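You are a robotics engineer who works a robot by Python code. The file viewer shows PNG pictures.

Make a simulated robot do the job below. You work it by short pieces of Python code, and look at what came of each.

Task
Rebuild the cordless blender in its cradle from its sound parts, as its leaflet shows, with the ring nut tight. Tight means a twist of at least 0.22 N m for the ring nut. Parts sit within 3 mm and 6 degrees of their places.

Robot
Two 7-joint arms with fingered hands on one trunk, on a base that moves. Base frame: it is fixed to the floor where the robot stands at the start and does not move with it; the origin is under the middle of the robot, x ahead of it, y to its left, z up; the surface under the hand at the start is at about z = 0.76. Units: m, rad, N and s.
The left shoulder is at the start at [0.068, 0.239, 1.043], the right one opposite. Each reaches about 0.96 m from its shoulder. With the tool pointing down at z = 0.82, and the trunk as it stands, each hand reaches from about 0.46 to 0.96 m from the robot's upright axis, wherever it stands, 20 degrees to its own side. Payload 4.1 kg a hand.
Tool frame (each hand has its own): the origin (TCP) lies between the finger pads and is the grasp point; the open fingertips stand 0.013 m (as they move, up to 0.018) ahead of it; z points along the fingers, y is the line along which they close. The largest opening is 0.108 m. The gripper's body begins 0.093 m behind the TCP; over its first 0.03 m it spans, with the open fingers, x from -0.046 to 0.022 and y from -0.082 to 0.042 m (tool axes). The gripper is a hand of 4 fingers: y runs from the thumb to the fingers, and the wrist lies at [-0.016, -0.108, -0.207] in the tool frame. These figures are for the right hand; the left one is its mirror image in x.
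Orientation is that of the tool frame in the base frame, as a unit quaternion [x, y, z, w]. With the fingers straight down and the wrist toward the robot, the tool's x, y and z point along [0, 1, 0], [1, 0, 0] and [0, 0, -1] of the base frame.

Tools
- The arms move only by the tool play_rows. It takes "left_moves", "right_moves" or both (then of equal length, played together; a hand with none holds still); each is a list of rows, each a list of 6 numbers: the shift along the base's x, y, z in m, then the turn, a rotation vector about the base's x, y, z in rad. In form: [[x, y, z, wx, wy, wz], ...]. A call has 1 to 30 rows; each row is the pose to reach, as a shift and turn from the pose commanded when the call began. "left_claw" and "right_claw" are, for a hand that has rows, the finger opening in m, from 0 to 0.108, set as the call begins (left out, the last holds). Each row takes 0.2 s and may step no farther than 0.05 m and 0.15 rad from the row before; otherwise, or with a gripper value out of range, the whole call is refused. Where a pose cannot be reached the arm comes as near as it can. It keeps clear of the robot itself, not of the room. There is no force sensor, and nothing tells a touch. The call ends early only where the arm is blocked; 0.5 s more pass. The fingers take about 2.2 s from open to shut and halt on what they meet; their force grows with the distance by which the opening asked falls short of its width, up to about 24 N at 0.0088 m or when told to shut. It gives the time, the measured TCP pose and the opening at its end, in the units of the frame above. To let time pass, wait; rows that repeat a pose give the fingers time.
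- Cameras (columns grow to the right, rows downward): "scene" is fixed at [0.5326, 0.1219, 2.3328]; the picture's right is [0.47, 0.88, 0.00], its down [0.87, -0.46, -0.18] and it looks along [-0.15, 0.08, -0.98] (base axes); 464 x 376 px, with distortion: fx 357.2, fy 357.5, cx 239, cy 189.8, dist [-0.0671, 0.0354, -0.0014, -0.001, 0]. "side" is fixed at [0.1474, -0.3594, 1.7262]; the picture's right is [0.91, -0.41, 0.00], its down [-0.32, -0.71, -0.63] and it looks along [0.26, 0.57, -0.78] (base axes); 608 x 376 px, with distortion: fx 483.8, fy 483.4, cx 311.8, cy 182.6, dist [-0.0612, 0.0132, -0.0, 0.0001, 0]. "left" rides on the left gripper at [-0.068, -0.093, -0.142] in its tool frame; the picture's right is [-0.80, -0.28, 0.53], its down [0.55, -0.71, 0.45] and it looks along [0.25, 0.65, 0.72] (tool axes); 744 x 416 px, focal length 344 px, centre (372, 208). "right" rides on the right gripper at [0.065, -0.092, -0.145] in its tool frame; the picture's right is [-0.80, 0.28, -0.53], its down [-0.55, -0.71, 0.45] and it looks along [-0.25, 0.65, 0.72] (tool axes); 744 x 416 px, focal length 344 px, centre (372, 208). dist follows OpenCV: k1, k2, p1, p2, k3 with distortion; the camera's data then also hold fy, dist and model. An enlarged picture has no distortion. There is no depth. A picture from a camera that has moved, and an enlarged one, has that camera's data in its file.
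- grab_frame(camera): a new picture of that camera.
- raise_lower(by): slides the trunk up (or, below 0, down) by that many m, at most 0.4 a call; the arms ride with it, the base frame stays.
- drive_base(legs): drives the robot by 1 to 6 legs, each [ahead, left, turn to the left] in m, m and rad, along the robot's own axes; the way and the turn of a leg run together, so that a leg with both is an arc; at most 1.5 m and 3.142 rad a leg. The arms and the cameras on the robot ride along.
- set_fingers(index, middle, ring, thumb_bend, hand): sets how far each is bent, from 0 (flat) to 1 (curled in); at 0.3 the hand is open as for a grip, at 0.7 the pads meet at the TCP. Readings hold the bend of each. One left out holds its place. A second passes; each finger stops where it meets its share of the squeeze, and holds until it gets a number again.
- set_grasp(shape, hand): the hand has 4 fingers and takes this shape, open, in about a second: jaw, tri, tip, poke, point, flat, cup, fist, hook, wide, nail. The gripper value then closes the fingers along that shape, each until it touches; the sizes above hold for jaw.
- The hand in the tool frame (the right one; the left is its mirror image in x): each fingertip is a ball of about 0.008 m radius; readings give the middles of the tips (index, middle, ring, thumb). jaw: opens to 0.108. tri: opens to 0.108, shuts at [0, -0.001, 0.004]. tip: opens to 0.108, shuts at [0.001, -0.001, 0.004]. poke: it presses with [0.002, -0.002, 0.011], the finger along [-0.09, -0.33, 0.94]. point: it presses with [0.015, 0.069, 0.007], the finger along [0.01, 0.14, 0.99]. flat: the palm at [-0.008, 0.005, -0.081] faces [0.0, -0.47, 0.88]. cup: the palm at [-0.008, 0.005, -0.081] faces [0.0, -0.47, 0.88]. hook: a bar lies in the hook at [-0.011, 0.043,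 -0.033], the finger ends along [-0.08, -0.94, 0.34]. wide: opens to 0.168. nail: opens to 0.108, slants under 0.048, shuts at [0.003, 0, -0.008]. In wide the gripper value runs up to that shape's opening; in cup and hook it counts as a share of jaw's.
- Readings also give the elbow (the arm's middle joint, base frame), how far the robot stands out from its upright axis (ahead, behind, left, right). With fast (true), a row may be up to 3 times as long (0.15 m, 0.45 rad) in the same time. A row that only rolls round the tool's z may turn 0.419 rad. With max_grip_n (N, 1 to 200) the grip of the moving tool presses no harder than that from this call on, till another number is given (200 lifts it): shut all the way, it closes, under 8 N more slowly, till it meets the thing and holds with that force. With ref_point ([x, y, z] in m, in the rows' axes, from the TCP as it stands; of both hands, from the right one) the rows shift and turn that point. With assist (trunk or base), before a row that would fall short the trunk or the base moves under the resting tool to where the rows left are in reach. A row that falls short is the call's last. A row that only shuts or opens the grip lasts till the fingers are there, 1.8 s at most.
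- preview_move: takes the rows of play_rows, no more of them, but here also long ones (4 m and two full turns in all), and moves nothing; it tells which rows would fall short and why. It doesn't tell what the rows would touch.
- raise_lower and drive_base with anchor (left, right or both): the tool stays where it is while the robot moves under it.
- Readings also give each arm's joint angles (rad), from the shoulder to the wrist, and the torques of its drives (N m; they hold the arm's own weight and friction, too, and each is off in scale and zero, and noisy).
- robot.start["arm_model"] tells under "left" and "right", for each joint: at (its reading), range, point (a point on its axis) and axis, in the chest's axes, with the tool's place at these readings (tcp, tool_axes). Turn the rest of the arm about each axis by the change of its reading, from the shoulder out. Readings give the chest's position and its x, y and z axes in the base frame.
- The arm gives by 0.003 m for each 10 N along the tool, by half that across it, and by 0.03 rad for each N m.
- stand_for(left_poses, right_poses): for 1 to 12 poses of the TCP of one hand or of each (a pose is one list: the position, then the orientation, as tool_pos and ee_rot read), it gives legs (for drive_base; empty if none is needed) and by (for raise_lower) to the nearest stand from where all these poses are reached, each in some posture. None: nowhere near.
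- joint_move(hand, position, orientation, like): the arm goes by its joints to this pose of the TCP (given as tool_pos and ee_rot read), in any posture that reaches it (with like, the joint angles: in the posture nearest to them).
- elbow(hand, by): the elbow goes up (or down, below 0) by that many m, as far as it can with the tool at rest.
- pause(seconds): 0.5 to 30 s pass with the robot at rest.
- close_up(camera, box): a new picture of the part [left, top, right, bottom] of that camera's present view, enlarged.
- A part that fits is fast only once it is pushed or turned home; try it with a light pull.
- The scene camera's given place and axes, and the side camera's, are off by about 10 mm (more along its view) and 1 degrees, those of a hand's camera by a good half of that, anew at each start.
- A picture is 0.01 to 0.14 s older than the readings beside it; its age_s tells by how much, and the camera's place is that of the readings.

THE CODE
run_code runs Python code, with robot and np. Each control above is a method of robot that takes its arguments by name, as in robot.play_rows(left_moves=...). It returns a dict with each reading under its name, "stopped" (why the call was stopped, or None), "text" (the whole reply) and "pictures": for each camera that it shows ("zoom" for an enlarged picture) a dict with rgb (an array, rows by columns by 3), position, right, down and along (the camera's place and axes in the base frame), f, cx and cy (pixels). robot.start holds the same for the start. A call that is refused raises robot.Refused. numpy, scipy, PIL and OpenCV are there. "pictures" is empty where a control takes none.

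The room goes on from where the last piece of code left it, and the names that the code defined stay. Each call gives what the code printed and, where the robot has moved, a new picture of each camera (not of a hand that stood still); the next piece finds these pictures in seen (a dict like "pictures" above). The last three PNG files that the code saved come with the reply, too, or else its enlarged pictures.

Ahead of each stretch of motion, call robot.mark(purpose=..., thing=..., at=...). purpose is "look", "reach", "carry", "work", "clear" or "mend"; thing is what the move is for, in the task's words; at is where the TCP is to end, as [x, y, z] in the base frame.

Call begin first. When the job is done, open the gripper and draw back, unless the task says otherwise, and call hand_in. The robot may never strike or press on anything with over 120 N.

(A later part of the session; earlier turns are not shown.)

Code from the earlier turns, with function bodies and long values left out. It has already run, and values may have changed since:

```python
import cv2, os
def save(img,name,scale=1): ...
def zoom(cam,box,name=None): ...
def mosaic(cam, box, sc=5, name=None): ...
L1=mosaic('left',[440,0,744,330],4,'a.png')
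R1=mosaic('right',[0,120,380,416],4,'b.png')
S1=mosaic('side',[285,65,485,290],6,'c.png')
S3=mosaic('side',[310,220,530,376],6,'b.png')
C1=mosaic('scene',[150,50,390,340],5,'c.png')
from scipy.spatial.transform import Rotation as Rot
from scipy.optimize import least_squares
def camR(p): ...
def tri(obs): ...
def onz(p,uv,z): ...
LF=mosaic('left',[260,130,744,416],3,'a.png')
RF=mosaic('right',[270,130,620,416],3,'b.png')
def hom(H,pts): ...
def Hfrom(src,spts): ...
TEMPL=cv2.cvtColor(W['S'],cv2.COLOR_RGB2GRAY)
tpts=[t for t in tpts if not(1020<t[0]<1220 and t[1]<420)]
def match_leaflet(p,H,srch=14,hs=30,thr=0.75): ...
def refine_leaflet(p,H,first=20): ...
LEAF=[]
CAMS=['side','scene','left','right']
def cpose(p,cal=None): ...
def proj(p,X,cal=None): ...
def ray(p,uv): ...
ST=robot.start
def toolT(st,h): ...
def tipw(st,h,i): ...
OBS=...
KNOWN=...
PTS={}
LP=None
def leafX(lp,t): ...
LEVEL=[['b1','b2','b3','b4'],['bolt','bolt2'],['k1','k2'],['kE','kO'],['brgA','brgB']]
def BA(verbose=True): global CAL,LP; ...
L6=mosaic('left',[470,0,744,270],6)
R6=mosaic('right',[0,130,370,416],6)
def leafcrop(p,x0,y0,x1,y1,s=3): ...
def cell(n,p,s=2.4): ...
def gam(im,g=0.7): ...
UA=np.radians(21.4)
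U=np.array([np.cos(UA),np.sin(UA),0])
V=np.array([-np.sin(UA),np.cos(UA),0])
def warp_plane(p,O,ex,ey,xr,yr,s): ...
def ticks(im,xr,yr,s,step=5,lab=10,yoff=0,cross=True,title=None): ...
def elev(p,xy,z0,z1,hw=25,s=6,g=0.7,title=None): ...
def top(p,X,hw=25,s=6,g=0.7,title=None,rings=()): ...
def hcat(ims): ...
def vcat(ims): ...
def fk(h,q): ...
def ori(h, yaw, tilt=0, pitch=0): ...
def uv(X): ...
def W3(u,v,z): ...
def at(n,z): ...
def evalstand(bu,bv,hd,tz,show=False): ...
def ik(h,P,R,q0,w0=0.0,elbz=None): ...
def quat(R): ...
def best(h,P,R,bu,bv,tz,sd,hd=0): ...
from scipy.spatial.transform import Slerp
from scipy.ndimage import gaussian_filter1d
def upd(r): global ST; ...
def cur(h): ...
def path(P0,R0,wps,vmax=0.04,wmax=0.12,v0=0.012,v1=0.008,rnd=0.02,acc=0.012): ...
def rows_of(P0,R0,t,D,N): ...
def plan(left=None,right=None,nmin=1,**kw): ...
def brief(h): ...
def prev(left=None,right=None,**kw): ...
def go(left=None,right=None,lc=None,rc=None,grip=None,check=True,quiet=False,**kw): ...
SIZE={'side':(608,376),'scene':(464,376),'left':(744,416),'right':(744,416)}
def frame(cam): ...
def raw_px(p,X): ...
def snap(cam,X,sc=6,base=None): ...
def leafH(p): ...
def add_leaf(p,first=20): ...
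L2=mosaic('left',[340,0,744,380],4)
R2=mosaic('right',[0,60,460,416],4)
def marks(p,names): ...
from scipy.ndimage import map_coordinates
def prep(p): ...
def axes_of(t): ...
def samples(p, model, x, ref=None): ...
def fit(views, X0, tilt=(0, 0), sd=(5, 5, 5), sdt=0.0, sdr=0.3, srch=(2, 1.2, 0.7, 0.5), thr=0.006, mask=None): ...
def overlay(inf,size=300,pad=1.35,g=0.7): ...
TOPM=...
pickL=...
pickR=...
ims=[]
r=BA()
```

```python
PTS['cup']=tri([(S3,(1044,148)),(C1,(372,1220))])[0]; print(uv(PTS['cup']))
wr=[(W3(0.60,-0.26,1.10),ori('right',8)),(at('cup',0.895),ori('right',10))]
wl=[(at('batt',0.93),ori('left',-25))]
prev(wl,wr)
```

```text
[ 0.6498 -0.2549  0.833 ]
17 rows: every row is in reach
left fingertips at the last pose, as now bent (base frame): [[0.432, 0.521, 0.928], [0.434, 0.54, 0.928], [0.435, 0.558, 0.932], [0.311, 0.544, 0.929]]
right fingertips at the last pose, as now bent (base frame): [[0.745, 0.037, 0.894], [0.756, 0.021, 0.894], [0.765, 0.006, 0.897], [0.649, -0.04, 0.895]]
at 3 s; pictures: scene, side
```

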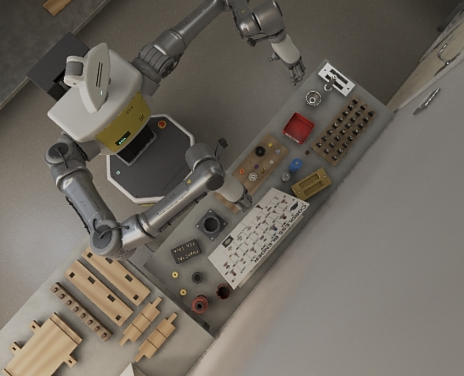

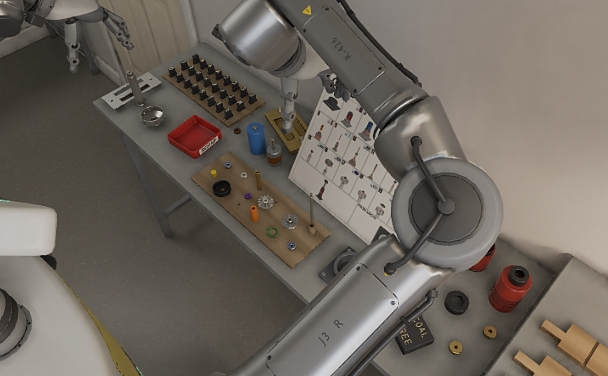

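```python
PU=snap('side',at('upper',0.82),5); PT=snap('side',at('tube',0.81),6); PUc=snap('scene',at('upper',0.85),6); PTc=snap('scene',at('tube',0.81),6); PCc=snap('scene',at('cradle',0.79),6); PCupc=snap('scene',at('cup',0.82),6)
robot.mark(purpose='reach',thing='lower housing (right hand) and battery (left hand)',at=[float(x) for x in at('cup',0.817)])
upd(robot.set_grasp(shape='tri',hand='right')); upd(robot.set_grasp(shape='tri',hand='left'))
go(wl,wr,lc=0.07,rc=0.088)
for h in('left','right'): print(ST[h+'_bend'],ST[h+'_fingertips'])
save(hcat([elev(PU,PTS['upper'],0.70,0.93,40,3.2),elev(PT,PTS['tube'],0.73,0.93,28,3.2)]),'a.png')
```

```text
left err mm [-1.8 -0.8  0.6] rot [-0.001 -0.001 -0.002] left uvz [0.5407 0.3623 0.9306] w 0.0708 q [ 0.74  1.13 -0.53  1.81  1.2  -1.19  0.25] elb [0.13 0.55 1.06]
right err mm [-1.2 -3.2  2.9] rot [0.    0.    0.003] right uvz [ 0.6475 -0.2575  0.8979] w 0.0882 q [ 1.27  0.95 -1.18  1.13 -1.8   0.9  -2.81] elb [ 0.25 -0.46  1.14]
[0.44, 0.44, 0.95, 0.44] [[-0.0094, 0.042, 0.004], [0.0098, 0.0431, 0.0036], [0.0272, -0.0078, -0.0603], [0.0059, -0.0431, 0.0035]]
[0.37, 0.37, 0.95, 0.38] [[0.0104, 0.0524, 0.0041], [-0.0097, 0.0509, 0.0042], [-0.0274, -0.0076, -0.0608], [-0.0053, -0.051, 0.0037]]
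at 10 s; pictures: scene, right, left, side, a.png
```

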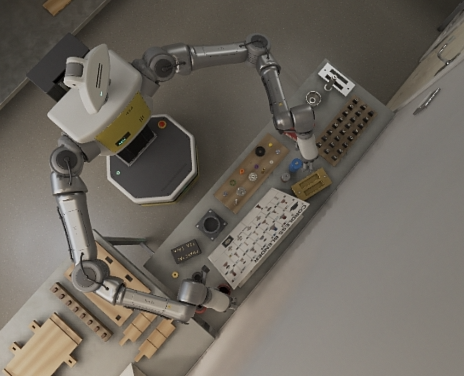

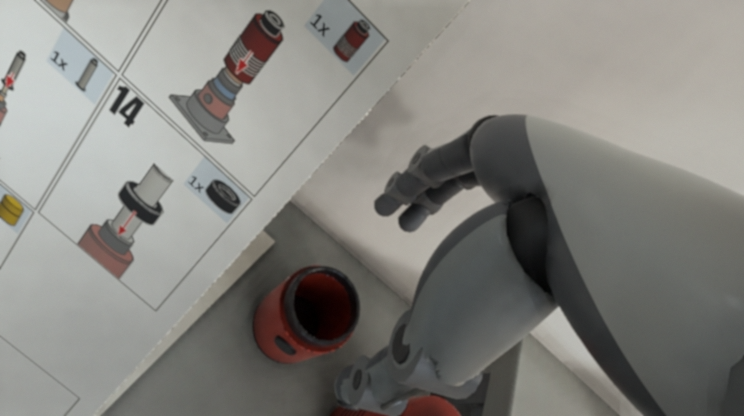

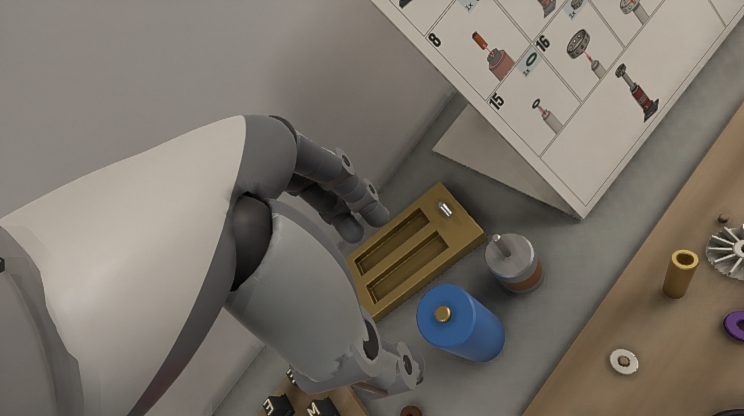

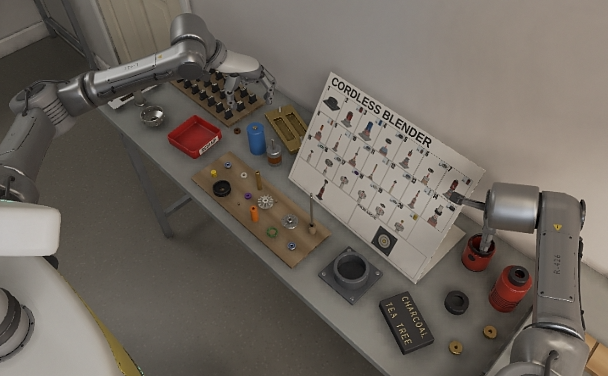

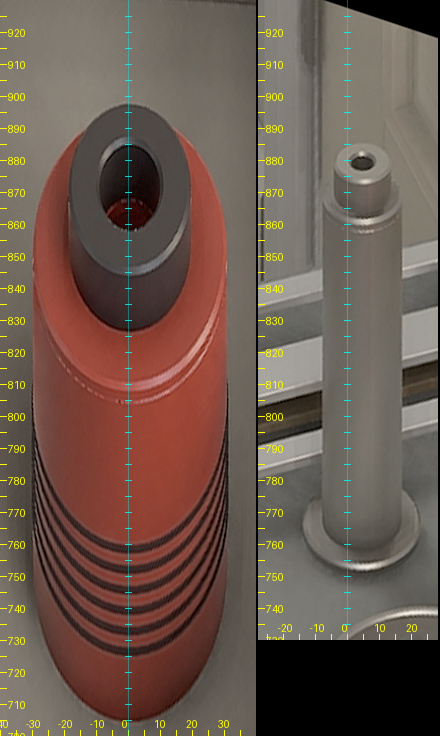

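```python
R3=mosaic('right',[0,0,400,400],3); R3['cam']='right'; add_leaf(R3)
L3=mosaic('left',[370,0,744,416],4); L3['cam']='left'; add_leaf(L3)
def add_circ(p,n,s=1.0,u0=None):
    X0=PTS[n] if u0 is None else onz(p,u0,PTS[n][2])
    X,t,inf=fit([(p,TOPM[n])],X0,sd=(3,3,0),sdr=0.5,srch=(1.5,1,0.7,0.5))
    print(p['cam'],n,'off mm',((X-PTS[n])*1e3).round(1),'inl',inf[0]['frac'].round(2),inf[0]['dr'])
    if inf[0]['frac']>0.6: OBS.append((p,n,proj(p,X)[0],s))
    return overlay(inf[0],150)
TOPM['cup']=[('c',0,23.6,'all'),('c',-0.5,26.4,'far'),('c',-10,26.5,'near')]
TOPM['cradle']=[('c',0,31.8,'all'),('c',0,37.5,'all')]
TOPM['upper']=[('c',0,9.7,'all'),('c',0,18,'all')]
TOPM['nut']=[('c',0,13.7,'all'),('c',0,23,'all')]
PTS['upper']=tri([(PU,proj(PU,at('upper',0.872))[0]),(C1,(252,1293))])[0]; print(uv(PTS['upper']))
OBS=[o for o in OBS if o[1] not in('cradle','nut')]
SCr=snap('side',at('cradle',0.79),6); CCr=snap('scene',at('cradle',0.79),6)
ims=[add_circ(L3,'batt',1.5),add_circ(L3,'spacer',1.5),add_circ(R3,'cup',1.5),add_circ(S3,'cup',.7),add_circ(PCupc,'cup',.7),add_circ(SCr,'cradle',.7),add_circ(CCr,'cradle',.7),add_circ(PU,'upper',.7),add_circ(PUc,'upper',.7),add_circ(S3,'nut',.7),add_circ(PCupc,'nut',.7)]
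save(vcat([hcat(ims[:6]),hcat(ims[6:])]),'a.png')
```

```text
no leaf match
left leaf 12 mean err mrad [-4.1 -5.7] [0.8 0.2]
[ 0.6096 -0.3529  0.8761]
left batt off mm [-1.4  0.8 -0. ] inl 0.53 [-0.36]
left spacer off mm [-0.3 -0.3  0. ] inl 0.36 [0.41]
right cup off mm [1.5 0.1 0. ] inl 0.42 [ 0.53 -0.06  0.49]
side cup off mm [ 1.4 -0.3 -0. ] inl 0.97 [-0.15  0.16 -0.44]
scene cup off mm [ 1.  -0.7  0. ] inl 0.93 [ 0.18 -0.01 -0.06]
side cradle off mm [-0.1 -0.5 -0. ] inl 0.64 [-1.07 -0.34]
scene cradle off mm [-0. -1.  0.] inl 0.68 [-1.05  1.14]
side upper off mm [ 0.1 -0.5  0. ] inl 0.98 [-0.24  0.95]
scene upper off mm [ 0.  -1.2  0. ] inl 0.89 [0.27 0.48]
side nut off mm [ 0.6 -0.8  0. ] inl 0.85 [-0.3   1.22]
scene nut off mm [ 1.  -0.2 -0. ] inl 0.93 [ 0.35 -0.4 ]
at 10 s; pictures: a.png
```

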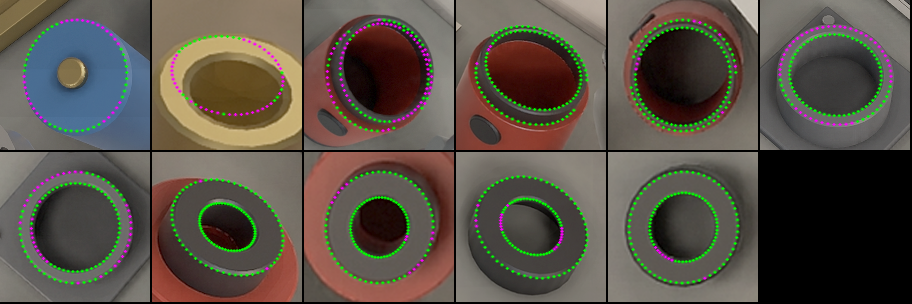

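```python
def grads(p):
    if 'gx' not in p:
        im=cv2.GaussianBlur(prep(p),(0,0),0.8); p['gx']=cv2.Sobel(im,cv2.CV_32F,1,0,ksize=3)/8; p['gy']=cv2.Sobel(im,cv2.CV_32F,0,1,ksize=3)/8
    return p['gx'],p['gy']
def coarse(views,X0,tilt=(0,0),rng=(4,4,0),step=0.3):
    ax=[np.arange(-r,r+1e-6,step) if r>0 else np.zeros(1) for r in rng]; G=np.stack(np.meshgrid(*ax,indexing='ij'),-1).reshape(-1,3)*1e-3; sc=np.zeros(len(G))
    for p,m in views:
        P,T,I=samples(p,m,np.r_[X0,tilt,np.zeros(len(m))]); u=proj(p,P); t=proj(p,P+T*1e-4)-u; n=np.c_[t[:,1],-t[:,0]]; n/=np.linalg.norm(n,axis=1)[:,None]+1e-12
        gx,gy=grads(p); Hh,Ww=gx.shape[:2]; s=np.zeros(len(G))
        for j in range(len(P)):
            q=np.round(proj(p,P[j]+G)).astype(int); ok=(q[:,0]>=0)&(q[:,0]<Ww)&(q[:,1]>=0)&(q[:,1]<Hh); q[:,0]=q[:,0].clip(0,Ww-1); q[:,1]=q[:,1].clip(0,Hh-1)
            a=gx[q[:,1],q[:,0]];b=gy[q[:,1],q[:,0]]; g=np.linalg.norm(a*n[j,0]+b*n[j,1],axis=1); gt=np.linalg.norm(-a*n[j,1]+b*n[j,0],axis=1)
            g=np.maximum(0,g-1.5*gt); s+=ok*g/(g+0.008)
        sc+=s/len(P)
    sc-=0.03*((G*1e3/np.maximum(rng,1))**2).sum(1)
    return X0+G[np.argmax(sc)]
def add_circ(p,n,s=1.0,u0=None,rng=4):
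    X0=PTS[n] if u0 is None else onz(p,u0,PTS[n][2])
    X0=coarse([(p,TOPM[n])],X0,rng=(rng,rng,0),step=0.2)
    X,t,inf=fit([(p,TOPM[n])],X0,sd=(3,3,0),sdr=0.4,srch=(0.6,0.5,0.4))
    print(p['cam'],n,'off mm',((X-PTS[n])*1e3).round(1),'inl',inf[0]['frac'].round(2),inf[0]['dr'])
    OBS[:]=[o for o in OBS if not(o[0] is p and o[1]==n)]
    if inf[0]['frac']>0.55: OBS.append((p,n,proj(p,X)[0],s))
    return overlay(inf[0],200)
g=cv2.goodFeaturesToTrack(TEMPL,260,0.05,35); extra=[tuple(int(v) for v in q[0]) for q in g]
tpts=list(tpts)+[t for t in extra if 50<t[0]<1450 and 115<t[1]<975 and not(1000<t[0]<1240 and t[1]<430) and not(260<t[0]<370 and t[1]>900) and not(t[1]<150 and 650<t[0]<1240)]
add_leaf(R3,30)
TOPM['cradle']=[('c',0,30.8,'all'),('c',0,37.2,'all')]; TOPM['upper']=[('c',0,9.7,'all'),('c',0,18.7,'all')]; TOPM['nut']=[('c',0,13.7,'all'),('c',0,23.2,'all')]
ims=[add_circ(L3,'batt',1.5),add_circ(L3,'spacer',1.5),add_circ(R3,'cup',1.5),add_circ(SCr,'cradle',.7),add_circ(CCr,'cradle',.7)]
save(hcat(ims),'a.png')
r=BA()
for p,ms in LEAF:
    e=proj(p,leafX(LP,[m[0] for m in ms]))-np.array([m[1] for m in ms]); print(p['cam'],len(ms),(e.mean(0)/p['f']*1e3).round(1),end='; ')
for n in ['cup','cradle','batt','upper','nut','motor','spacer']: print(n,uv(PTS[n]))
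```

```text
right leaf 23 mean err mrad [-3.6 23.7] [1.7 1.2]
left batt off mm [-1.4  0.2 -0. ] inl 0.58 [-0.14]
left spacer off mm [-2.2  0.2  0. ] inl 0.8 [0.02]
right cup off mm [ 3.7  1.5 -0. ] inl 0.93 [ 0.01  0.3  -0.08]
side cradle off mm [-0.1 -0.5 -0. ] inl 0.64 [-0.08 -0.07]
scene cradle off mm [ 0.  -1.4  0. ] inl 0.75 [0.11 1.1 ]
side [-0.0059 -0.0072 -0.0049  0.004  -0.0106  0.0104]
scene [ 0.0015 -0.0082 -0.015  -0.0304  0.0255  0.002 ]
left [-0.0115 -0.0009 -0.0101 -0.011  -0.0066  0.0071]
right [-0.0019 -0.0047 -0.0072 -0.0077 -0.0095  0.0003]
rms [0.83, 0.64, 0.74, 2.43, 1.07]
  bad scene b3 [-0.5973 -2.2538]
  bad left batt [ 2.3005 -1.3787]
  bad left spacer [-3.2584 -4.2319]
sd [0.0015 0.0016 0.001  0.0013 0.0013 0.0007 0.0024 0.0022 0.0014 0.0014 0.0015 0.0009 0.0006 0.0005 0.0008 0.0005 0.0004 0.0004 0.0006 0.0005 0.0008 0.0004
 0.0005 0.0006 0.0002 0.0002 0.0011]
side 72 [-0.1  0. ]; left 30 [0.5 0.9]; right 33 [-0.  -0.3]; scene 67 [0. 0.]; left 10 [-0.2  0. ]; right 63 [ 0.4 -0.1]; left 12 [-0.5 -0.9]; right 23 [0.  0.1]; cup [ 0.6502 -0.2517  0.8336]
cradle [ 0.4251 -0.0712  0.7991]
batt [0.5395 0.369  0.8441]
upper [ 0.609  -0.3498  0.877 ]
nut [ 0.5289 -0.2821  0.7787]
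motor [0.54   0.3011 0.8455]
spacer [0.4461 0.2563 0.8336]
at 10 s; pictures: a.png
```

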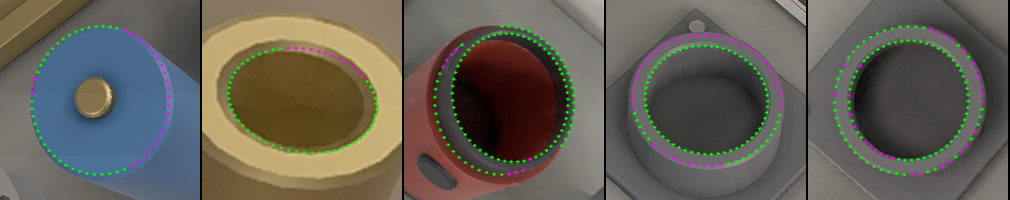

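```python
def tipview(cam,h,idx,st=None,size=260,sc=6,hw=0.016,p=None):
    st=st or ST; X=tipw(st,h,idx); p=p or snap(cam,X,sc); o,R=cpose(p); d=X-o; D=np.linalg.norm(d); d/=D
    e1=np.cross(R[:,1],d); e1/=np.linalg.norm(e1); e2=np.cross(e1,d)
    s=size/(2*hw*1e3); im=gam(warp_plane(p,X,e1,e2,(-hw*1e3,hw*1e3),(-hw*1e3,hw*1e3),s),0.55).copy()
    for a in np.arange(0,360,10): cv2.circle(im,(int(round(size/2+8*s*np.cos(np.radians(a)))),int(round(size/2+8*s*np.sin(np.radians(a))))),1,(0,255,0),-1)
    cv2.putText(im,f'{cam} {h[0]}{idx}',(2,12),0,0.45,(255,255,0)); return im,p
CAL0={'side':np.array([-0.0053,-0.0032,-0.0022,0.0068,-0.0066,0.0137]),'scene':np.array([0.0027,-0.0038,-0.0114,-0.0309,0.0243,0.0068]),'left':np.array([-0.0098,-0.0049,-0.0056,-0.0058,-0.0013,0.0078]),'right':np.array([0.0001,-0.0055,-0.0043,-0.0124,-0.0041,0.0023])}
CAL={k:v.copy() for k,v in CAL0.items()}
TV=[tipview(*a) for a in [('right','right',0),('right','right',1),('right','right',3),('side','right',3),('scene','right',0),('left','left',0),('left','left',1),('left','left',3),('side','left',3),('side','left',0)]]
save(vcat([hcat([t[0] for t in TV[:5]]),hcat([t[0] for t in TV[5:]])]),'a.png')
for h in('left','right'):
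    c=np.array(ST['chest position']);A=np.array(ST['chest axes']).T; p,R,_,_=fk(h,ST[h+'_joint angles']); print(h,(c+A@p-cur(h)[0])*1e3)
print(ST['robot x, y, heading'],ST['chest position'],ST['chest axes'])
```

```text
left [-2.4975 -2.4772  3.788 ]
right [-1.5739 -1.132   2.5579]
[-0.1389, -0.0589, 0.38] [-0.134, -0.0559, 1.1424] [[0.9295, 0.3687, -0.0047], [-0.3687, 0.9296, -0.0005], [0.0042, 0.0022, 1.0]]
at 10 s; pictures: a.png
```

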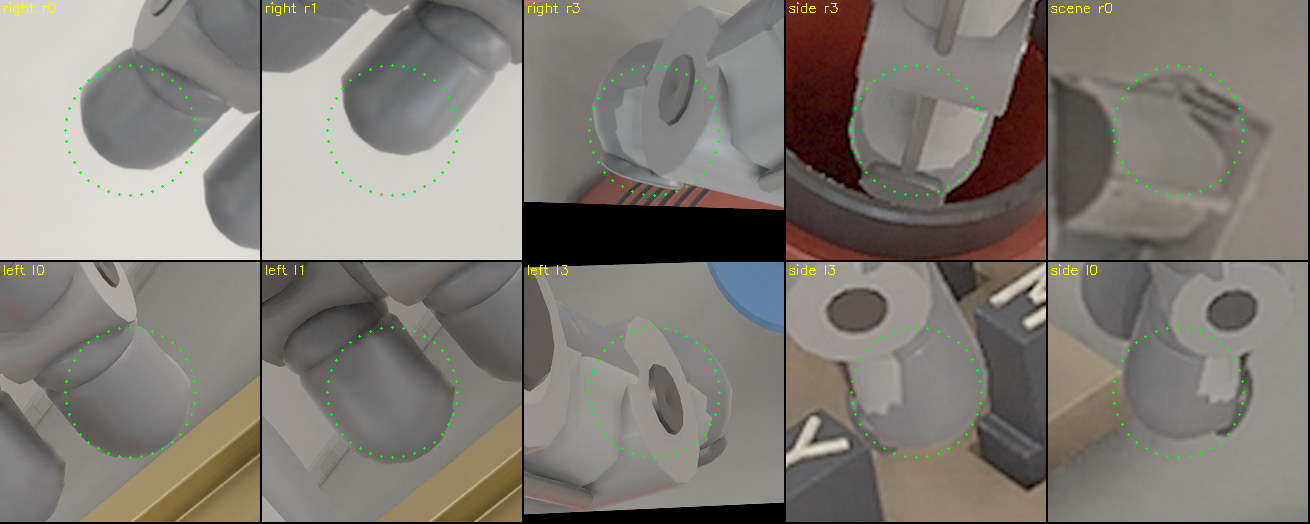

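```python
r=robot.grab_frame(camera='right'); print(r.keys()); print(r['text'])
def mount_of(p,st,h):
    P,R=toolT(st,h); return R.T@(p['position']-P),Rot.from_matrix(R.T@camR(p)).as_rotvec()
for h in('left','right'):
    print(h,'start',mount_of(robot.start['pictures'][h],robot.start,h)); print(h,'now  ',mount_of(frame(h),ST,h)); print(h,'seen ',mount_of(seen[h],ST,h))
print(R3['position'],frame('right')['position'],L3['position'],frame('left')['position'])
print(robot.preview_move(right_moves=[[0,0,0,0,0,0]])['text'])
print(ST['text'])
```

```text
dict_keys(['stopped', 'text', 'taken', 'pictures'])
taken
left start (array([-0.0673, -0.0933, -0.1425]), array([-0.5995, -0.8404, -2.4689]))
left now   (array([-0.067 , -0.0943, -0.1418]), array([-0.5986, -0.8389, -2.4674]))
left seen  (array([-0.067 , -0.0943, -0.1418]), array([-0.5986, -0.8389, -2.4674]))
right start (array([ 0.0662, -0.0939, -0.1429]), array([-0.5974,  0.8411,  2.4686]))
right now   (array([ 0.0677, -0.0895, -0.1445]), array([-0.6007,  0.8403,  2.4657]))
right seen  (array([ 0.0677, -0.0895, -0.1445]), array([-0.6007,  0.8403,  2.4657]))
[0.5851 0.0073 1.0424] [0.5851 0.0073 1.0424] [0.2726 0.4741 1.0724] [0.2726 0.4741 1.0724]
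every row is in reach
right fingertips at the last pose, as now bent (base frame): [[0.737, 0.034, 0.892], [0.748, 0.017, 0.892], [0.705, -0.029, 0.956], [0.658, -0.033, 0.893]]
t: 9.7
left_tool_pos: [0.3712, 0.5346, 0.9306]
left_ee_rot: [0.73, 0.684, 0.0, 0.001]
left_width: 0.0708
left_shape: tri
left_bend: [0.44, 0.44, 0.95, 0.44]
left_fingertips: [[-0.0094, 0.042, 0.004], [0.0098, 0.0431, 0.0036], [0.0272, -0.0078, -0.0603], [0.0059, -0.0431, 0.0035]]
left_joint angles: [0.744, 1.129, -0.532, 1.81, 1.204, -1.19, 0.246]
left_joint torques: [17.99, 16.4, 10.34, 1.56, -1.07, 0.81, -0.03]
left_elbow: [-0.0746, 0.5582, 1.0562]
right_tool_pos: [0.6968, -0.0035, 0.8979]
right_ee_rot: [0.488, 0.873, 0.0, 0.0]
right_width: 0.0882
right_shape: tri
right_bend: [0.37, 0.37, 0.95, 0.38]
right_fingertips: [[0.0104, 0.0524, 0.0041], [-0.0097, 0.0509, 0.0042], [-0.0274, -0.0076, -0.0608], [-0.0053, -0.051, 0.0037]]
right_joint angles: [1.271, 0.946, -1.183, 1.131, -1.801, 0.899, -2.81]
right_joint torques: [22.37, 8.58, 9.27, -0.39, 0.63, -0.89, -0.02]
right_elbow: [0.4055, -0.337, 1.141]
left joints allow a turn about the tool's z of: [2.967, -2.793]
right joints allow a turn about the tool's z of: [1.92, 0.0]
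trunk travel left (down, up): [-0.65, 0.29]
robot x, y, heading: [-0.1389, -0.0589, 0.38]
stands out: [0.879, 0.289, 0.633, 0.524]
chest position: [-0.134, -0.0559, 1.1424]
chest axes: [[0.9295, 0.3687, -0.0047], [-0.3687, 0.9296, -0.0005], [0.0042, 0.0022, 1.0]]
at 10 s; pictures: scene, side
```

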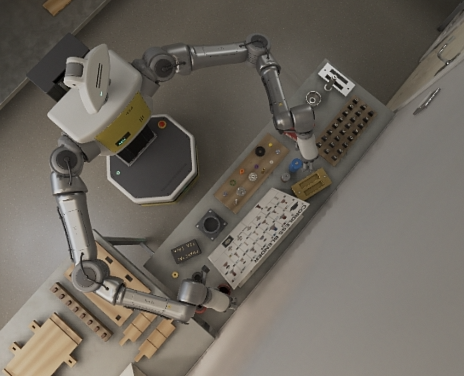

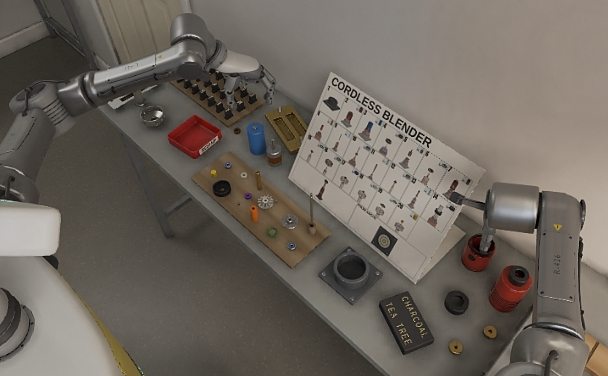

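```python
ST0=robot.start; ST2=ST
ST1={'left_tool_pos':[0.081,0.58,1.1329],'left_ee_rot':[0.562,0.827,-0.002,-0.001],'right_tool_pos':[0.3903,0.2139,1.1687],'right_ee_rot':[0.561,0.828,-0.002,0.001]}
MN={}
for h,ps in (('left',[(L1,ST0),(L2,ST1),(L3,ST2)]),('right',[(R1,ST0),(R2,ST1),(R3,ST2)])):
    ms=[mount_of(p,s,h) for p,s in ps]; print(h,[m[0] for m in ms])
    MN[h]=(np.array({'left':[-0.068,-0.093,-0.142],'right':[0.065,-0.092,-0.145]}[h]),Rot.from_rotvec([m[1] for m in ms]).mean().as_matrix())
def tool_from_cam(p):
    t,M=MN[p['cam']]; R=camR(p)@M.T; return np.array(p['position'])-R@t,R
STOP={}
def new_stop(key,p,st):
    h=p['cam']; a=toolT(st,h); b=tool_from_cam(p)
    STOP[key]=dict(h=h,rd=a,cm=b,P=(a[0]+b[0])/2,R=Rot.from_matrix(np.array([a[1],b[1]])).mean().as_matrix(),d=np.zeros(6))
for key,ps,st in [('L0',[L1,LF,L6],ST0),('R0',[R1,RF,R6],ST0),('L1',[L2],ST1),('R1',[R2],ST1),('L2',[L3],ST2),('R2',[R3],ST2)]:
    new_stop(key,ps[0],st)
    for p in ps: p['stop']=key
def stopT(key,cal=None):
    s=STOP[key]; d=s['d'] if cal is None or key not in cal else cal[key]
    return s['P']+d[:3],Rot.from_rotvec(d[3:]).as_matrix()@s['R']
def cpose(p,cal=None):
    c=(cal or CAL)[p['cam']]
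    if 'stop' in p:
        P,Rt=stopT(p['stop'],cal); t,M=MN[p['cam']]; o=P+Rt@t; R=Rt@M
    else:
        if 'R' not in p: p['R']=camR(p)
        o=np.array(p['position'],float); R=p['R']
    return o+R@c[:3],R@Rot.from_rotvec(c[3:]).as_matrix()
# fingertip observations: (picture, stop, tip in tool frame, pixel, sigma)
def tv_px(i,xy,h,idx):
    p=TV[i][1]; X=tipw(ST2,h,idx); q={k:v for k,v in p.items() if k!='stop'}; o,R=cpose(q,CAL0); d=X-o; d/=np.linalg.norm(d); e1=np.cross(R[:,1],d); e1/=np.linalg.norm(e1); e2=np.cross(e1,d)
    u=proj(q,X+((xy[0]-130)*e1-(xy[1]-130)*e2)/8125,CAL0)[0]; key=h[0].upper()+'2'
    if p['cam']==h: p['stop']=key
    return (p,key,np.array(ST2[h+'_fingertips'][idx]),u,p['f']*0.0008/np.linalg.norm(X-o))
TIPS=[tv_px(0,(138,110),'right',0),tv_px(1,(139,96),'right',1),tv_px(2,(130,115),'right',3),tv_px(3,(134,130),'right',3),tv_px(5,(133,135),'left',0),tv_px(6,(133,141),'left',1),tv_px(7,(143,132),'left',3),tv_px(8,(135,125),'left',3),tv_px(9,(137,115),'left',0)]
for (p,X,u,s),(h,i) in zip(KNOWN,[('left',0),('left',1),('left',2),('right',0),('right',1),('right',2),('left',3),('left',0),('right',3)]): TIPS.append((p,h[0].upper()+'0',np.array(ST0[h+'_fingertips'][i]),np.array(u,float),s*0.75))
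def BA(verbose=True):
    global LP,CAL
    names=sorted({o[1] for o in OBS}); keys=sorted({p['stop'] for p,_ in LEAF if 'stop' in p}|{o[0]['stop'] for o in OBS if 'stop' in o[0]}|{t[1] for t in TIPS})
    x0=np.r_[np.concatenate([CAL[c] for c in CAMS]),LP,np.concatenate([PTS[n] for n in names]),np.concatenate([STOP[k]['d'] for k in keys])]
    idx={n:33+3*i for i,n in enumerate(names)}; k0=33+3*len(names)
    lf=[(p,np.array([m[0] for m in ms]),np.array([m[1] for m in ms])) for p,ms in LEAF if len(ms)]
    def res(x,parts=False):
        cal={c:x[6*i:6*i+6] for i,c in enumerate(CAMS)}; lp=x[24:33]; r=[[],[],[],[],[],[]]
        for i,k in enumerate(keys):
            cal[k]=x[k0+6*i:k0+6*i+6]; r[5].append(cal[k]/np.array([.001]*3+[.0015]*3))
        for c in CAMS:
            s=np.array([.01,.01,.02,.0175,.0175,.0175])*(1 if c in('side','scene') else 0.6); r[0].append(cal[c]/s)
        r[0].append([lp[8]/0.001])
        for p,t,uv_ in lf:
            sg=(0.5 if p['cam'] in('side','scene') else p['f']*0.0004)*np.sqrt(max(1,len(t)/12))
            r[1].append(((proj(p,leafX(lp,t),cal)-uv_)/sg).ravel())
        cache={}
        for p,n,uv_,s in OBS:
            if id(p) not in cache: cache[id(p)]=cpose(p,cal)
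            o,R=cache[id(p)]; c=(x[idx[n]:idx[n]+3]-o)@R; r[2].append((c[:2]/c[2]*p['f']+[p['cx'],p['cy']]-uv_)/s)
        for p,k,t,uv_,s in TIPS:
            P,R=stopT(k,cal); r[3].append((proj(p,P+R@t,cal)[0]-uv_)/s)
        for g in LEVEL:
            z=np.array([x[idx[n]+2] for n in g]); r[4].append((z-z.mean())/0.0004)
        a=leafX(lp,[(50,500),(1450,500)]); r[4].append([(a[0,2]-a[1,2])/0.0002])
        r=[np.concatenate(q) for q in r]
        return r if parts else np.concatenate(r)
    s=least_squares(res,x0,x_scale=0.01,loss='soft_l1',f_scale=2,max_nfev=25)
    x=s.x; CAL={c:x[6*i:6*i+6].copy() for i,c in enumerate(CAMS)}; LP=x[24:33].copy()
    for n in names: PTS[n]=x[idx[n]:idx[n]+3].copy()
    for i,k in enumerate(keys): STOP[k]['d']=x[k0+6*i:k0+6*i+6].copy()
    r=res(x,True)
    if verbose:
        for c in CAMS: print(c,CAL[c])
        print('rms',[round(float(np.sqrt((q**2).mean())),2) for q in r])
        for o,e in zip(OBS,r[2].reshape(-1,2)):
            if np.abs(e).max()>2.5: print('  bad',o[0]['cam'],o[1],e)
        for k in keys:
            P,R=stopT(k); S=STOP[k]; print(k,'read-true',((S['rd'][0]-P)*1e3).round(1),(Rot.from_matrix(S['rd'][1]@R.T).as_rotvec()*1e3).round(1),'cam-true',((S['cm'][0]-P)*1e3).round(1),(Rot.from_matrix(S['cm'][1]@R.T).as_rotvec()*1e3).round(1))
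    return r
LEVEL=[['b1','b2','b3','b4'],['k1','k2'],['kE','kO'],['brgA','brgB']]
r=BA(); print(r[3].reshape(-1,2).round(1).T)
print('cmd delta - true delta', ((wl[-1][0]-np.array(ST1['left_tool_pos'])-(stopT('L2')[0]-stopT('L1')[0]))*1e3).round(1),((wr[-1][0]-np.array(ST1['right_tool_pos'])-(stopT('R2')[0]-stopT('R1')[0]))*1e3).round(1))
for n in ['cup','cradle','batt','upper','nut','motor','spacer','b1']: print(n,uv(PTS[n]))
```

```text
left [array([-0.0673, -0.0933, -0.1425]), array([-0.0666, -0.0925, -0.1416]), array([-0.067 , -0.0943, -0.1418])]
right [array([ 0.0662, -0.0939, -0.1429]), array([ 0.0668, -0.0912, -0.1445]), array([ 0.0677, -0.0895, -0.1445])]
side [-0.0049 -0.0037 -0.0023  0.0064 -0.0089  0.0123]
scene [ 0.0029 -0.0048 -0.012  -0.0302  0.0245  0.0046]
left [-0.0111 -0.0033 -0.005  -0.006   0.0007  0.0068]
right [-0.0014 -0.0054 -0.0038 -0.0104 -0.0079  0.001 ]
rms [0.75, 0.25, 0.76, 0.83, 0.14, 0.68]
  bad left batt [-1.0116  2.8867]
  bad right batt [-3.378  -0.5911]
  bad left batt [1.3798 6.4907]
L0 read-true [ 1.4 -1.5  0.4] [ 0.1  0.3 -0.1] cam-true [ 0.9 -0.6  0.8] [0.4 1.  1.4]
L1 read-true [ 1.1 -2.2 -0.6] [ 0.2  1.1 -0.5] cam-true [ 1.6 -0.9 -0.9] [ 0.  -1.5 -1.7]
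L2 read-true [ 1.3 -1.5 -0.3] [-0.3 -1.4  0.1] cam-true [-0.1 -0.3 -0.6] [ 0.5  0.3 -0.2]
R0 read-true [ 2.4 -1.4  1.7] [ 0.   0.5 -0.7] cam-true [ 0.5 -0.  -0.4] [ 1.1 -0.1 -1.1]
R1 read-true [ 0.4 -1.1 -0.2] [-0.8 -2.3  1.1] cam-true [ 0.2  0.9 -1. ] [-0.3 -0.7  0.5]
R2 read-true [ 0.3 -1.8  0.7] [ 0.6  1.7 -0.7] cam-true [1.3 1.8 0.4] [-0.9 -0.2  0.2]
[[-0.2 -0.3  0.9 -0.2  0.3  0.1 -1.4  0.3  0.   0.5  0.2  0.7  0.3  0.1  0.1  0.1  0.2  1.9]
 [-0.4  1.7 -1.7 -0.3 -0.5 -1.4  0.4 -0.6  1.2 -0.9 -1.2  0.3  0.2  0.3  1.   0.6  1.4 -1. ]]
cmd delta - true delta [ 2.1  1.5 -0.4] [ 1.2  2.6 -1.9]
cup [ 0.6508 -0.2537  0.8323]
cradle [ 0.4263 -0.0732  0.7989]
batt [0.5412 0.3663 0.8438]
upper [ 0.6091 -0.3515  0.8761]
nut [ 0.5292 -0.2837  0.7786]
motor [0.5421 0.2979 0.8454]
spacer [0.4484 0.2536 0.8335]
b1 [0.4801 0.4129 0.7656]
at 10 s; pictures: none, as the robot has not moved
```

```python
OBS=[(o[0],o[1],o[2],o[3]*4) if o[1]=='batt' and o[0]['cam'] in('left','right') else o for o in OBS]
def unroll(p,C,r,a0,a1,z0,z1,s=6):
    aa,zz=np.meshgrid(np.arange(a0,a1,1/(s*r*1e3*np.pi/180)),np.arange(z1,z0,-1e-3/s))
    an=UA+np.pi+np.radians(aa.ravel()); X=np.c_[C[0]+r*np.cos(an),C[1]+r*np.sin(an),zz.ravel()]; u=proj(p,X).astype(np.float32)
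    im=gam(cv2.remap(p['rgb'],u[:,0].reshape(aa.shape),u[:,1].reshape(aa.shape),cv2.INTER_CUBIC)).copy(); k=s*r*1e3*np.pi/180
    for a in range(int(a0),int(a1),10): cv2.line(im,(int((a-a0)*k),0),(int((a-a0)*k),im.shape[0] if a==0 else 8),(0,255,255),1); cv2.putText(im,str(a),(int((a-a0)*k),20),0,0.35,(255,255,0))
    for z in np.arange(np.ceil(z0*200)/200,z1,0.005): y=int((z1-z)*1e3*s); cv2.line(im,(0,y),(6,y),(0,255,255),1); cv2.putText(im,'%d'%round(z*1e3),(8,y+4),0,0.35,(255,255,0))
    return im
def hsnap(h,X,sc=6):
    p=snap(h,X,sc); key=(h,ST['t'])
    if key not in STOP: new_stop(key,p,ST)
    p['stop']=key; return p
def truepose(h):
    key=(h,ST['t'])
    if key not in STOP: new_stop(key,frame(h),ST)
    return stopT(key)
STOP[('left',ST['t'])]=STOP['L2']; STOP[('right',ST['t'])]=STOP['R2']
RC=hsnap('right',at('cup',0.80),3)
mcup=[('c',0,23.6,'all'),('c',-0.5,26.5,'far'),('c',-10,26.5,'near'),('s',-66,-14,30),('c',-73,30,(-60,60))]
X,t,inf=fit([(RC,mcup),(S3,mcup),(PCupc,mcup[:2])],PTS['cup'],sd=(2,2,2),srch=(1.5,1,0.6,0.5),sdr=0.5)
print(uv(X),[(i['frac'].round(2),i['dr']) for i in inf]); PTS['cup']=X
bolts=[onz(SCr,proj(SCr,x)[0],0.77) for x in []]
tv=top(SCr,at('cradle',0.7685),62,3)
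bs=[]
for su,sv in [(-1,1),(1,1),(1,-1),(-1,-1)]:
    X0=at('cradle',0.7685)+0.0415*(su*U+sv*V); m=[('c',0,3.8,'all')]
    X1=coarse([(SCr,m)],X0,rng=(4,4,0),step=0.2); X1,_,i1=fit([(SCr,m)],X1,sd=(3,3,0),srch=(0.7,0.5)); bs.append(uv(X1))
bs=np.array(bs); print(bs,'plate yaw',np.degrees(np.arctan2(bs[1,1]-bs[0,1]+bs[2,1]-bs[3,1],bs[1,0]-bs[0,0]+bs[2,0]-bs[3,0])),bs.mean(0))
save(hcat([unroll(RC,X,0.031,-40,40,0.785,0.83),unroll(S3,X,0.031,-40,40,0.785,0.83),overlay(inf[0],270,1.1),overlay(inf[1],270,1.1)]),'a.png')
```

```text
[ 0.6505 -0.2536  0.8331] [(np.float64(0.89), array([-0.22, -0.  , -0.42,  0.13, -0.31])), (np.float64(0.93), array([-0.17, -0.17, -0.23,  0.  , -0.11])), (np.float64(0.95), array([ 0.19, -0.09]))]
[[ 0.3848 -0.0302  0.7685]
 [ 0.4693 -0.0307  0.7685]
 [ 0.4686 -0.1154  0.7685]
 [ 0.3842 -0.1148  0.7685]] plate yaw -0.36743858176848887 [ 0.4267 -0.0728  0.7685]
at 10 s; pictures: a.png
```

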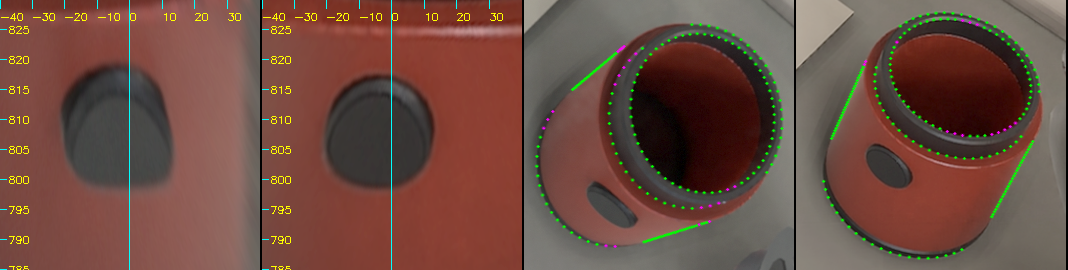

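```python
cup_rel=PTS['cup']-stopT('R2')[0]
for k in list(STOP):
    if isinstance(k,tuple) and STOP[k] is not STOP['L2'] and STOP[k] is not STOP['R2']: del STOP[k]
m=np.mean([STOP[k]['d'][:3] for k in ['L0','L1','L2','R0','R1','R2']],0); print(m)
for k in ['L0','L1','L2','R0','R1','R2']: STOP[k]['d'][:3]-=m
for n in PTS: PTS[n]=PTS[n]-m
LP[:3]-=m
for c,p in (('side',S1),('scene',C1)): CAL[c][:3]-=camR(p).T@m
r=BA()
X,t,inf=fit([(RC,mcup),(S3,mcup),(PCupc,mcup[:2])],PTS['cup'],sd=(2,2,2),srch=(1.5,1,0.6,0.5),sdr=0.5); PTS['cup']=X; print(uv(X),X-stopT('R2')[0],cup_rel)
CMD={'left':list(stopT('L2')),'right':list(stopT('R2'))}; VAR={'left':0.4**2,'right':0.4**2}
def cur(h): return CMD[h][0].copy(),CMD[h][1].copy()
def meas(h,r=None):
    a=toolT(ST,h); p=frame(h); b=tool_from_cam(p)
    return (a[0]+b[0])/2,Rot.from_matrix(np.array([a[1],b[1]])).mean().as_matrix(),a,b
LOG=[]
def go(left=None,right=None,lc=None,rc=None,grip=None,free=True,quiet=False,**kw):
    a=plan(left,right,**kw)
    if lc is not None: a['left_claw']=lc
    if rc is not None: a['right_claw']=rc
    if grip is not None: a['max_grip_n']=grip
    r=upd(robot.play_rows(**a))
    for h,w in (('left',left),('right',right)):
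        P0,R0=cur(h)
        if w is not None:
            row=np.array(a[h+'_moves'][-1]); P=P0+row[:3]; R=Rot.from_rotvec(row[3:]).as_matrix()@R0
            L=np.linalg.norm(row[:3])+0.2*np.linalg.norm(row[3:]); VAR[h]+=(0.05+6*L)**2
        else: P,R=P0,R0; VAR[h]+=0.05**2
        Pm,Rm,rd,cm=meas(h); e=Pm-P; er=Rot.from_matrix(Rm@R.T).as_rotvec()
        if r.get('stopped') and w is not None: P,R=Pm,Rm; VAR[h]=1.0
        elif free:
            K=VAR[h]/(VAR[h]+0.6**2); P=P+K*e; R=Rot.from_rotvec(max(K,0.3)*er).as_matrix()@R; VAR[h]*=1-K
        CMD[h]=[P,R]
        STOP[(h,ST['t'])]=dict(h=h,rd=rd,cm=cm,P=P.copy() if free else Pm,R=R.copy() if free else Rm,d=np.zeros(6))
        LOG.append((ST['t'],h,P.copy(),Pm,np.array(ST[h+'_joint torques'])))
        if w is not None and not quiet: print(h,'t',ST['t'],'uvz',uv(P),'meas-cmd',(uv(e)*1e3).round(1),(er*1e3).round(0),'w',ST[h+'_width'],'q',np.round(ST[h+'_joint angles'],2),'elb',uv(ST[h+'_elbow']).round(2))
    return r
def mark(purpose,thing,X): robot.mark(purpose=purpose,thing=thing,at=[round(float(x),4) for x in X])
def shut(h,w=0.0,grip=200,n=1,free=True):
    return go(**{h:[tuple(cur(h))],h[0]+'c':w},grip=grip,nmin=n,free=free)
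G=at('cup',0.8205)
mark('reach','lower housing',G)
go(right=[(G+[0,0,0.04],ori('right',10)),(G,None)],vmax=0.025,v1=0.006)
shut('right',0.0,grip=15)
print(ST['right_fingertips'],ST['right_bend'])
```

```text
[-0.0009  0.0007 -0.    ]
side [-0.0031 -0.003  -0.0004  0.0069 -0.0089  0.0112]
scene [ 0.0034 -0.003  -0.0094 -0.0303  0.0241  0.0036]
left [-0.011  -0.0035 -0.0044 -0.0056  0.001   0.0059]
right [-0.0012 -0.0053 -0.0028 -0.0098 -0.0078  0.0003]
rms [0.73, 0.25, 0.42, 0.77, 0.12, 0.42]
L0 read-true [ 0.4 -0.5  0.5] [-0.2  0.3 -0.3] cam-true [-0.1  0.4  1. ] [0.1 0.9 1.2]
L1 read-true [-0.1 -0.9  0.1] [ 0.3  1.5 -0.5] cam-true [ 0.3  0.4 -0.2] [ 0.1 -1.1 -1.7]
L2 read-true [ 0.1 -0.4 -0.4] [-0.7 -1.5  0.2] cam-true [-1.3  0.8 -0.7] [ 0.2  0.2 -0.1]
R0 read-true [ 1.6 -1.3  1.5] [ 0.   0.5 -0.6] cam-true [-0.2  0.  -0.7] [ 1.2 -0.  -1. ]
R1 read-true [-0.4 -0.5 -0.2] [-0.5 -2.   1.3] cam-true [-0.6  1.5 -1. ] [-0.  -0.4  0.7]
R2 read-true [-0.3 -1.5  0.2] [ 0.4  1.6 -0.8] cam-true [ 0.7  2.  -0.1] [-1.1 -0.2  0.1]
[ 0.6516 -0.2543  0.8333] [ 0.0024  0.003  -0.0645] [ 0.0017  0.003  -0.0641]
right t 11.2 uvz [ 0.6532 -0.2537  0.8202] meas-cmd [ 2.9  1.1 -0.6] [-3. -0. -4.] w 0.0882 q [ 1.19  0.87 -1.21  1.04 -1.85  0.79 -2.81] elb [ 0.26 -0.45  1.1 ]
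right t 13.3 uvz [ 0.6538 -0.2535  0.8201] meas-cmd [ 1.5  0.5 -0. ] [-1. -0. -2.] w 0.0521 q [ 1.19  0.87 -1.21  1.04 -1.85  0.78 -2.81] elb [ 0.26 -0.45  1.1 ]
[[0.0098, 0.033, 0.0041], [-0.0092, 0.0342, 0.0033], [-0.0271, -0.0078, -0.0643], [-0.0029, -0.0353, 0.003]] [0.51, 0.5, 0.98, 0.5]
at 13 s; pictures: scene, right, side
```

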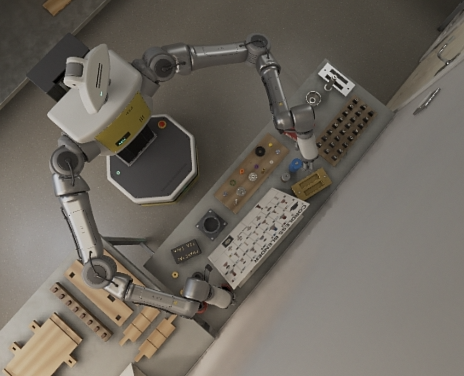

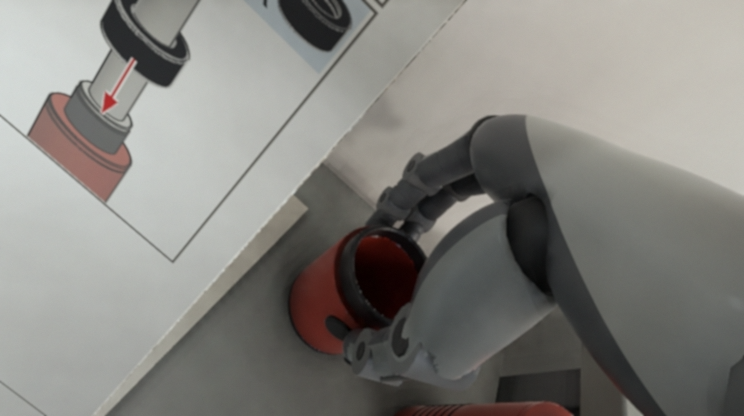

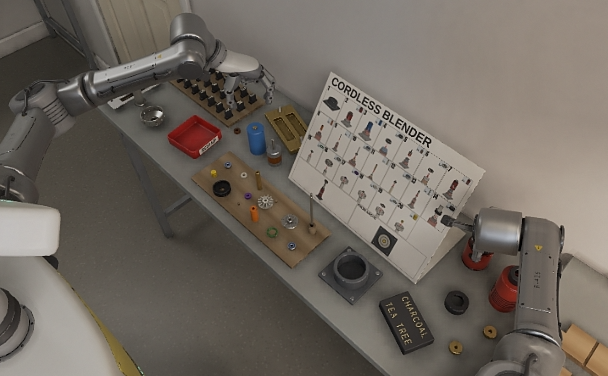

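```python
def hsnap(h,X,sc=6):
    p=snap(h,X,sc); p['stop']=(h,ST['t']); return p
def anysnap(c,X,sc=6): return hsnap(c,X,sc) if c in('left','right') else snap(c,X,sc)
def show(inf,size=330,pad=1.25,name='a.png'): save(hcat([overlay(i,size,pad) for i in inf]),name)
def report(X,t,inf,lab=''): print(lab,'uvz',uv(X),'tilt deg uv',np.degrees(uv(np.r_[t,0])[:2]).round(2),[(i['p']['cam'],round(float(i['frac']),2),i['dr'].tolist()) for i in inf])
mcup=[('c',0,23.5,'all'),('c',-0.5,26.4,'far'),('c',-10,26.2,'near'),('s',-66,-14,30),('c',-73,29.8,(-60,60))]
p=hsnap('right',at('cup',0.81),2.2)
X0=coarse([(p,mcup)],PTS['cup'],rng=(5,5,1),step=0.5)
X,t,inf=fit([(p,mcup)],X0,sd=(2,2,2),sdt=0.02,srch=(1.5,1,0.6,0.5),sdr=0.1); report(X,t,inf)
P,R=cur('right'); print('in tool',R.T@(X-P)); show(inf,500,1.5)
```

```text
uvz [ 0.6552 -0.2538  0.8335] tilt deg uv [0.05 0.07] [('right', 0.6, [-0.13, 0.18, -0.09, 0.19, -0.06])]
in tool [-0.0006  0.0014 -0.0134]
at 13 s; pictures: a.png
```

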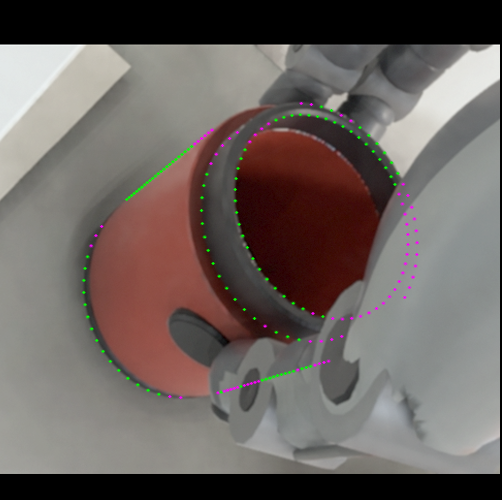

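```python
HELD={'right':R.T@(X-P)}
def tcp_for(h,Xtop,R): return Xtop-R@HELD[h]
PTS['cradle']=W3(0.4275,-0.0735,0.799)
Rp=ori('right',13)
H=tcp_for('right',at('cradle',0.884),Rp)
mark('carry','lower housing',tcp_for('right',at('cradle',0.841),Rp))
P,R=cur('right')
go(right=[(P+[0,0,0.045],R),(W3(0.58,-0.26,0.89),R),(W3(0.48,-0.24,0.895),R),(W3(0.432,-0.13,0.895),Rp),(H,Rp)],vmax=0.035,rnd=0.03)
mcr=[('c',0,30.9,'all'),('c',0,37.6,'all'),('c',-1.5,39.3,'near'),('s',-28,-3,39.3)]
def held_guess(h): P,R=cur(h); return P+R@HELD[h]
pr=hsnap('right',at('cradle',0.84),1.9); ps=snap('side',at('cradle',0.83),5)
save(hcat([gam(pr['rgb']),gam(ps['rgb'])]),'a.png')
```

```text
right t 17.3 uvz [ 0.4248 -0.0722  0.868 ] meas-cmd [-1.4  1.2 -2.9] [-0.  2. -1.] w 0.0516 q [ 1.28  0.88 -1.23  1.98 -2.26  1.28 -1.92] elb [ 0.27 -0.44  1.13]
at 17 s; pictures: scene, right, side, a.png
```

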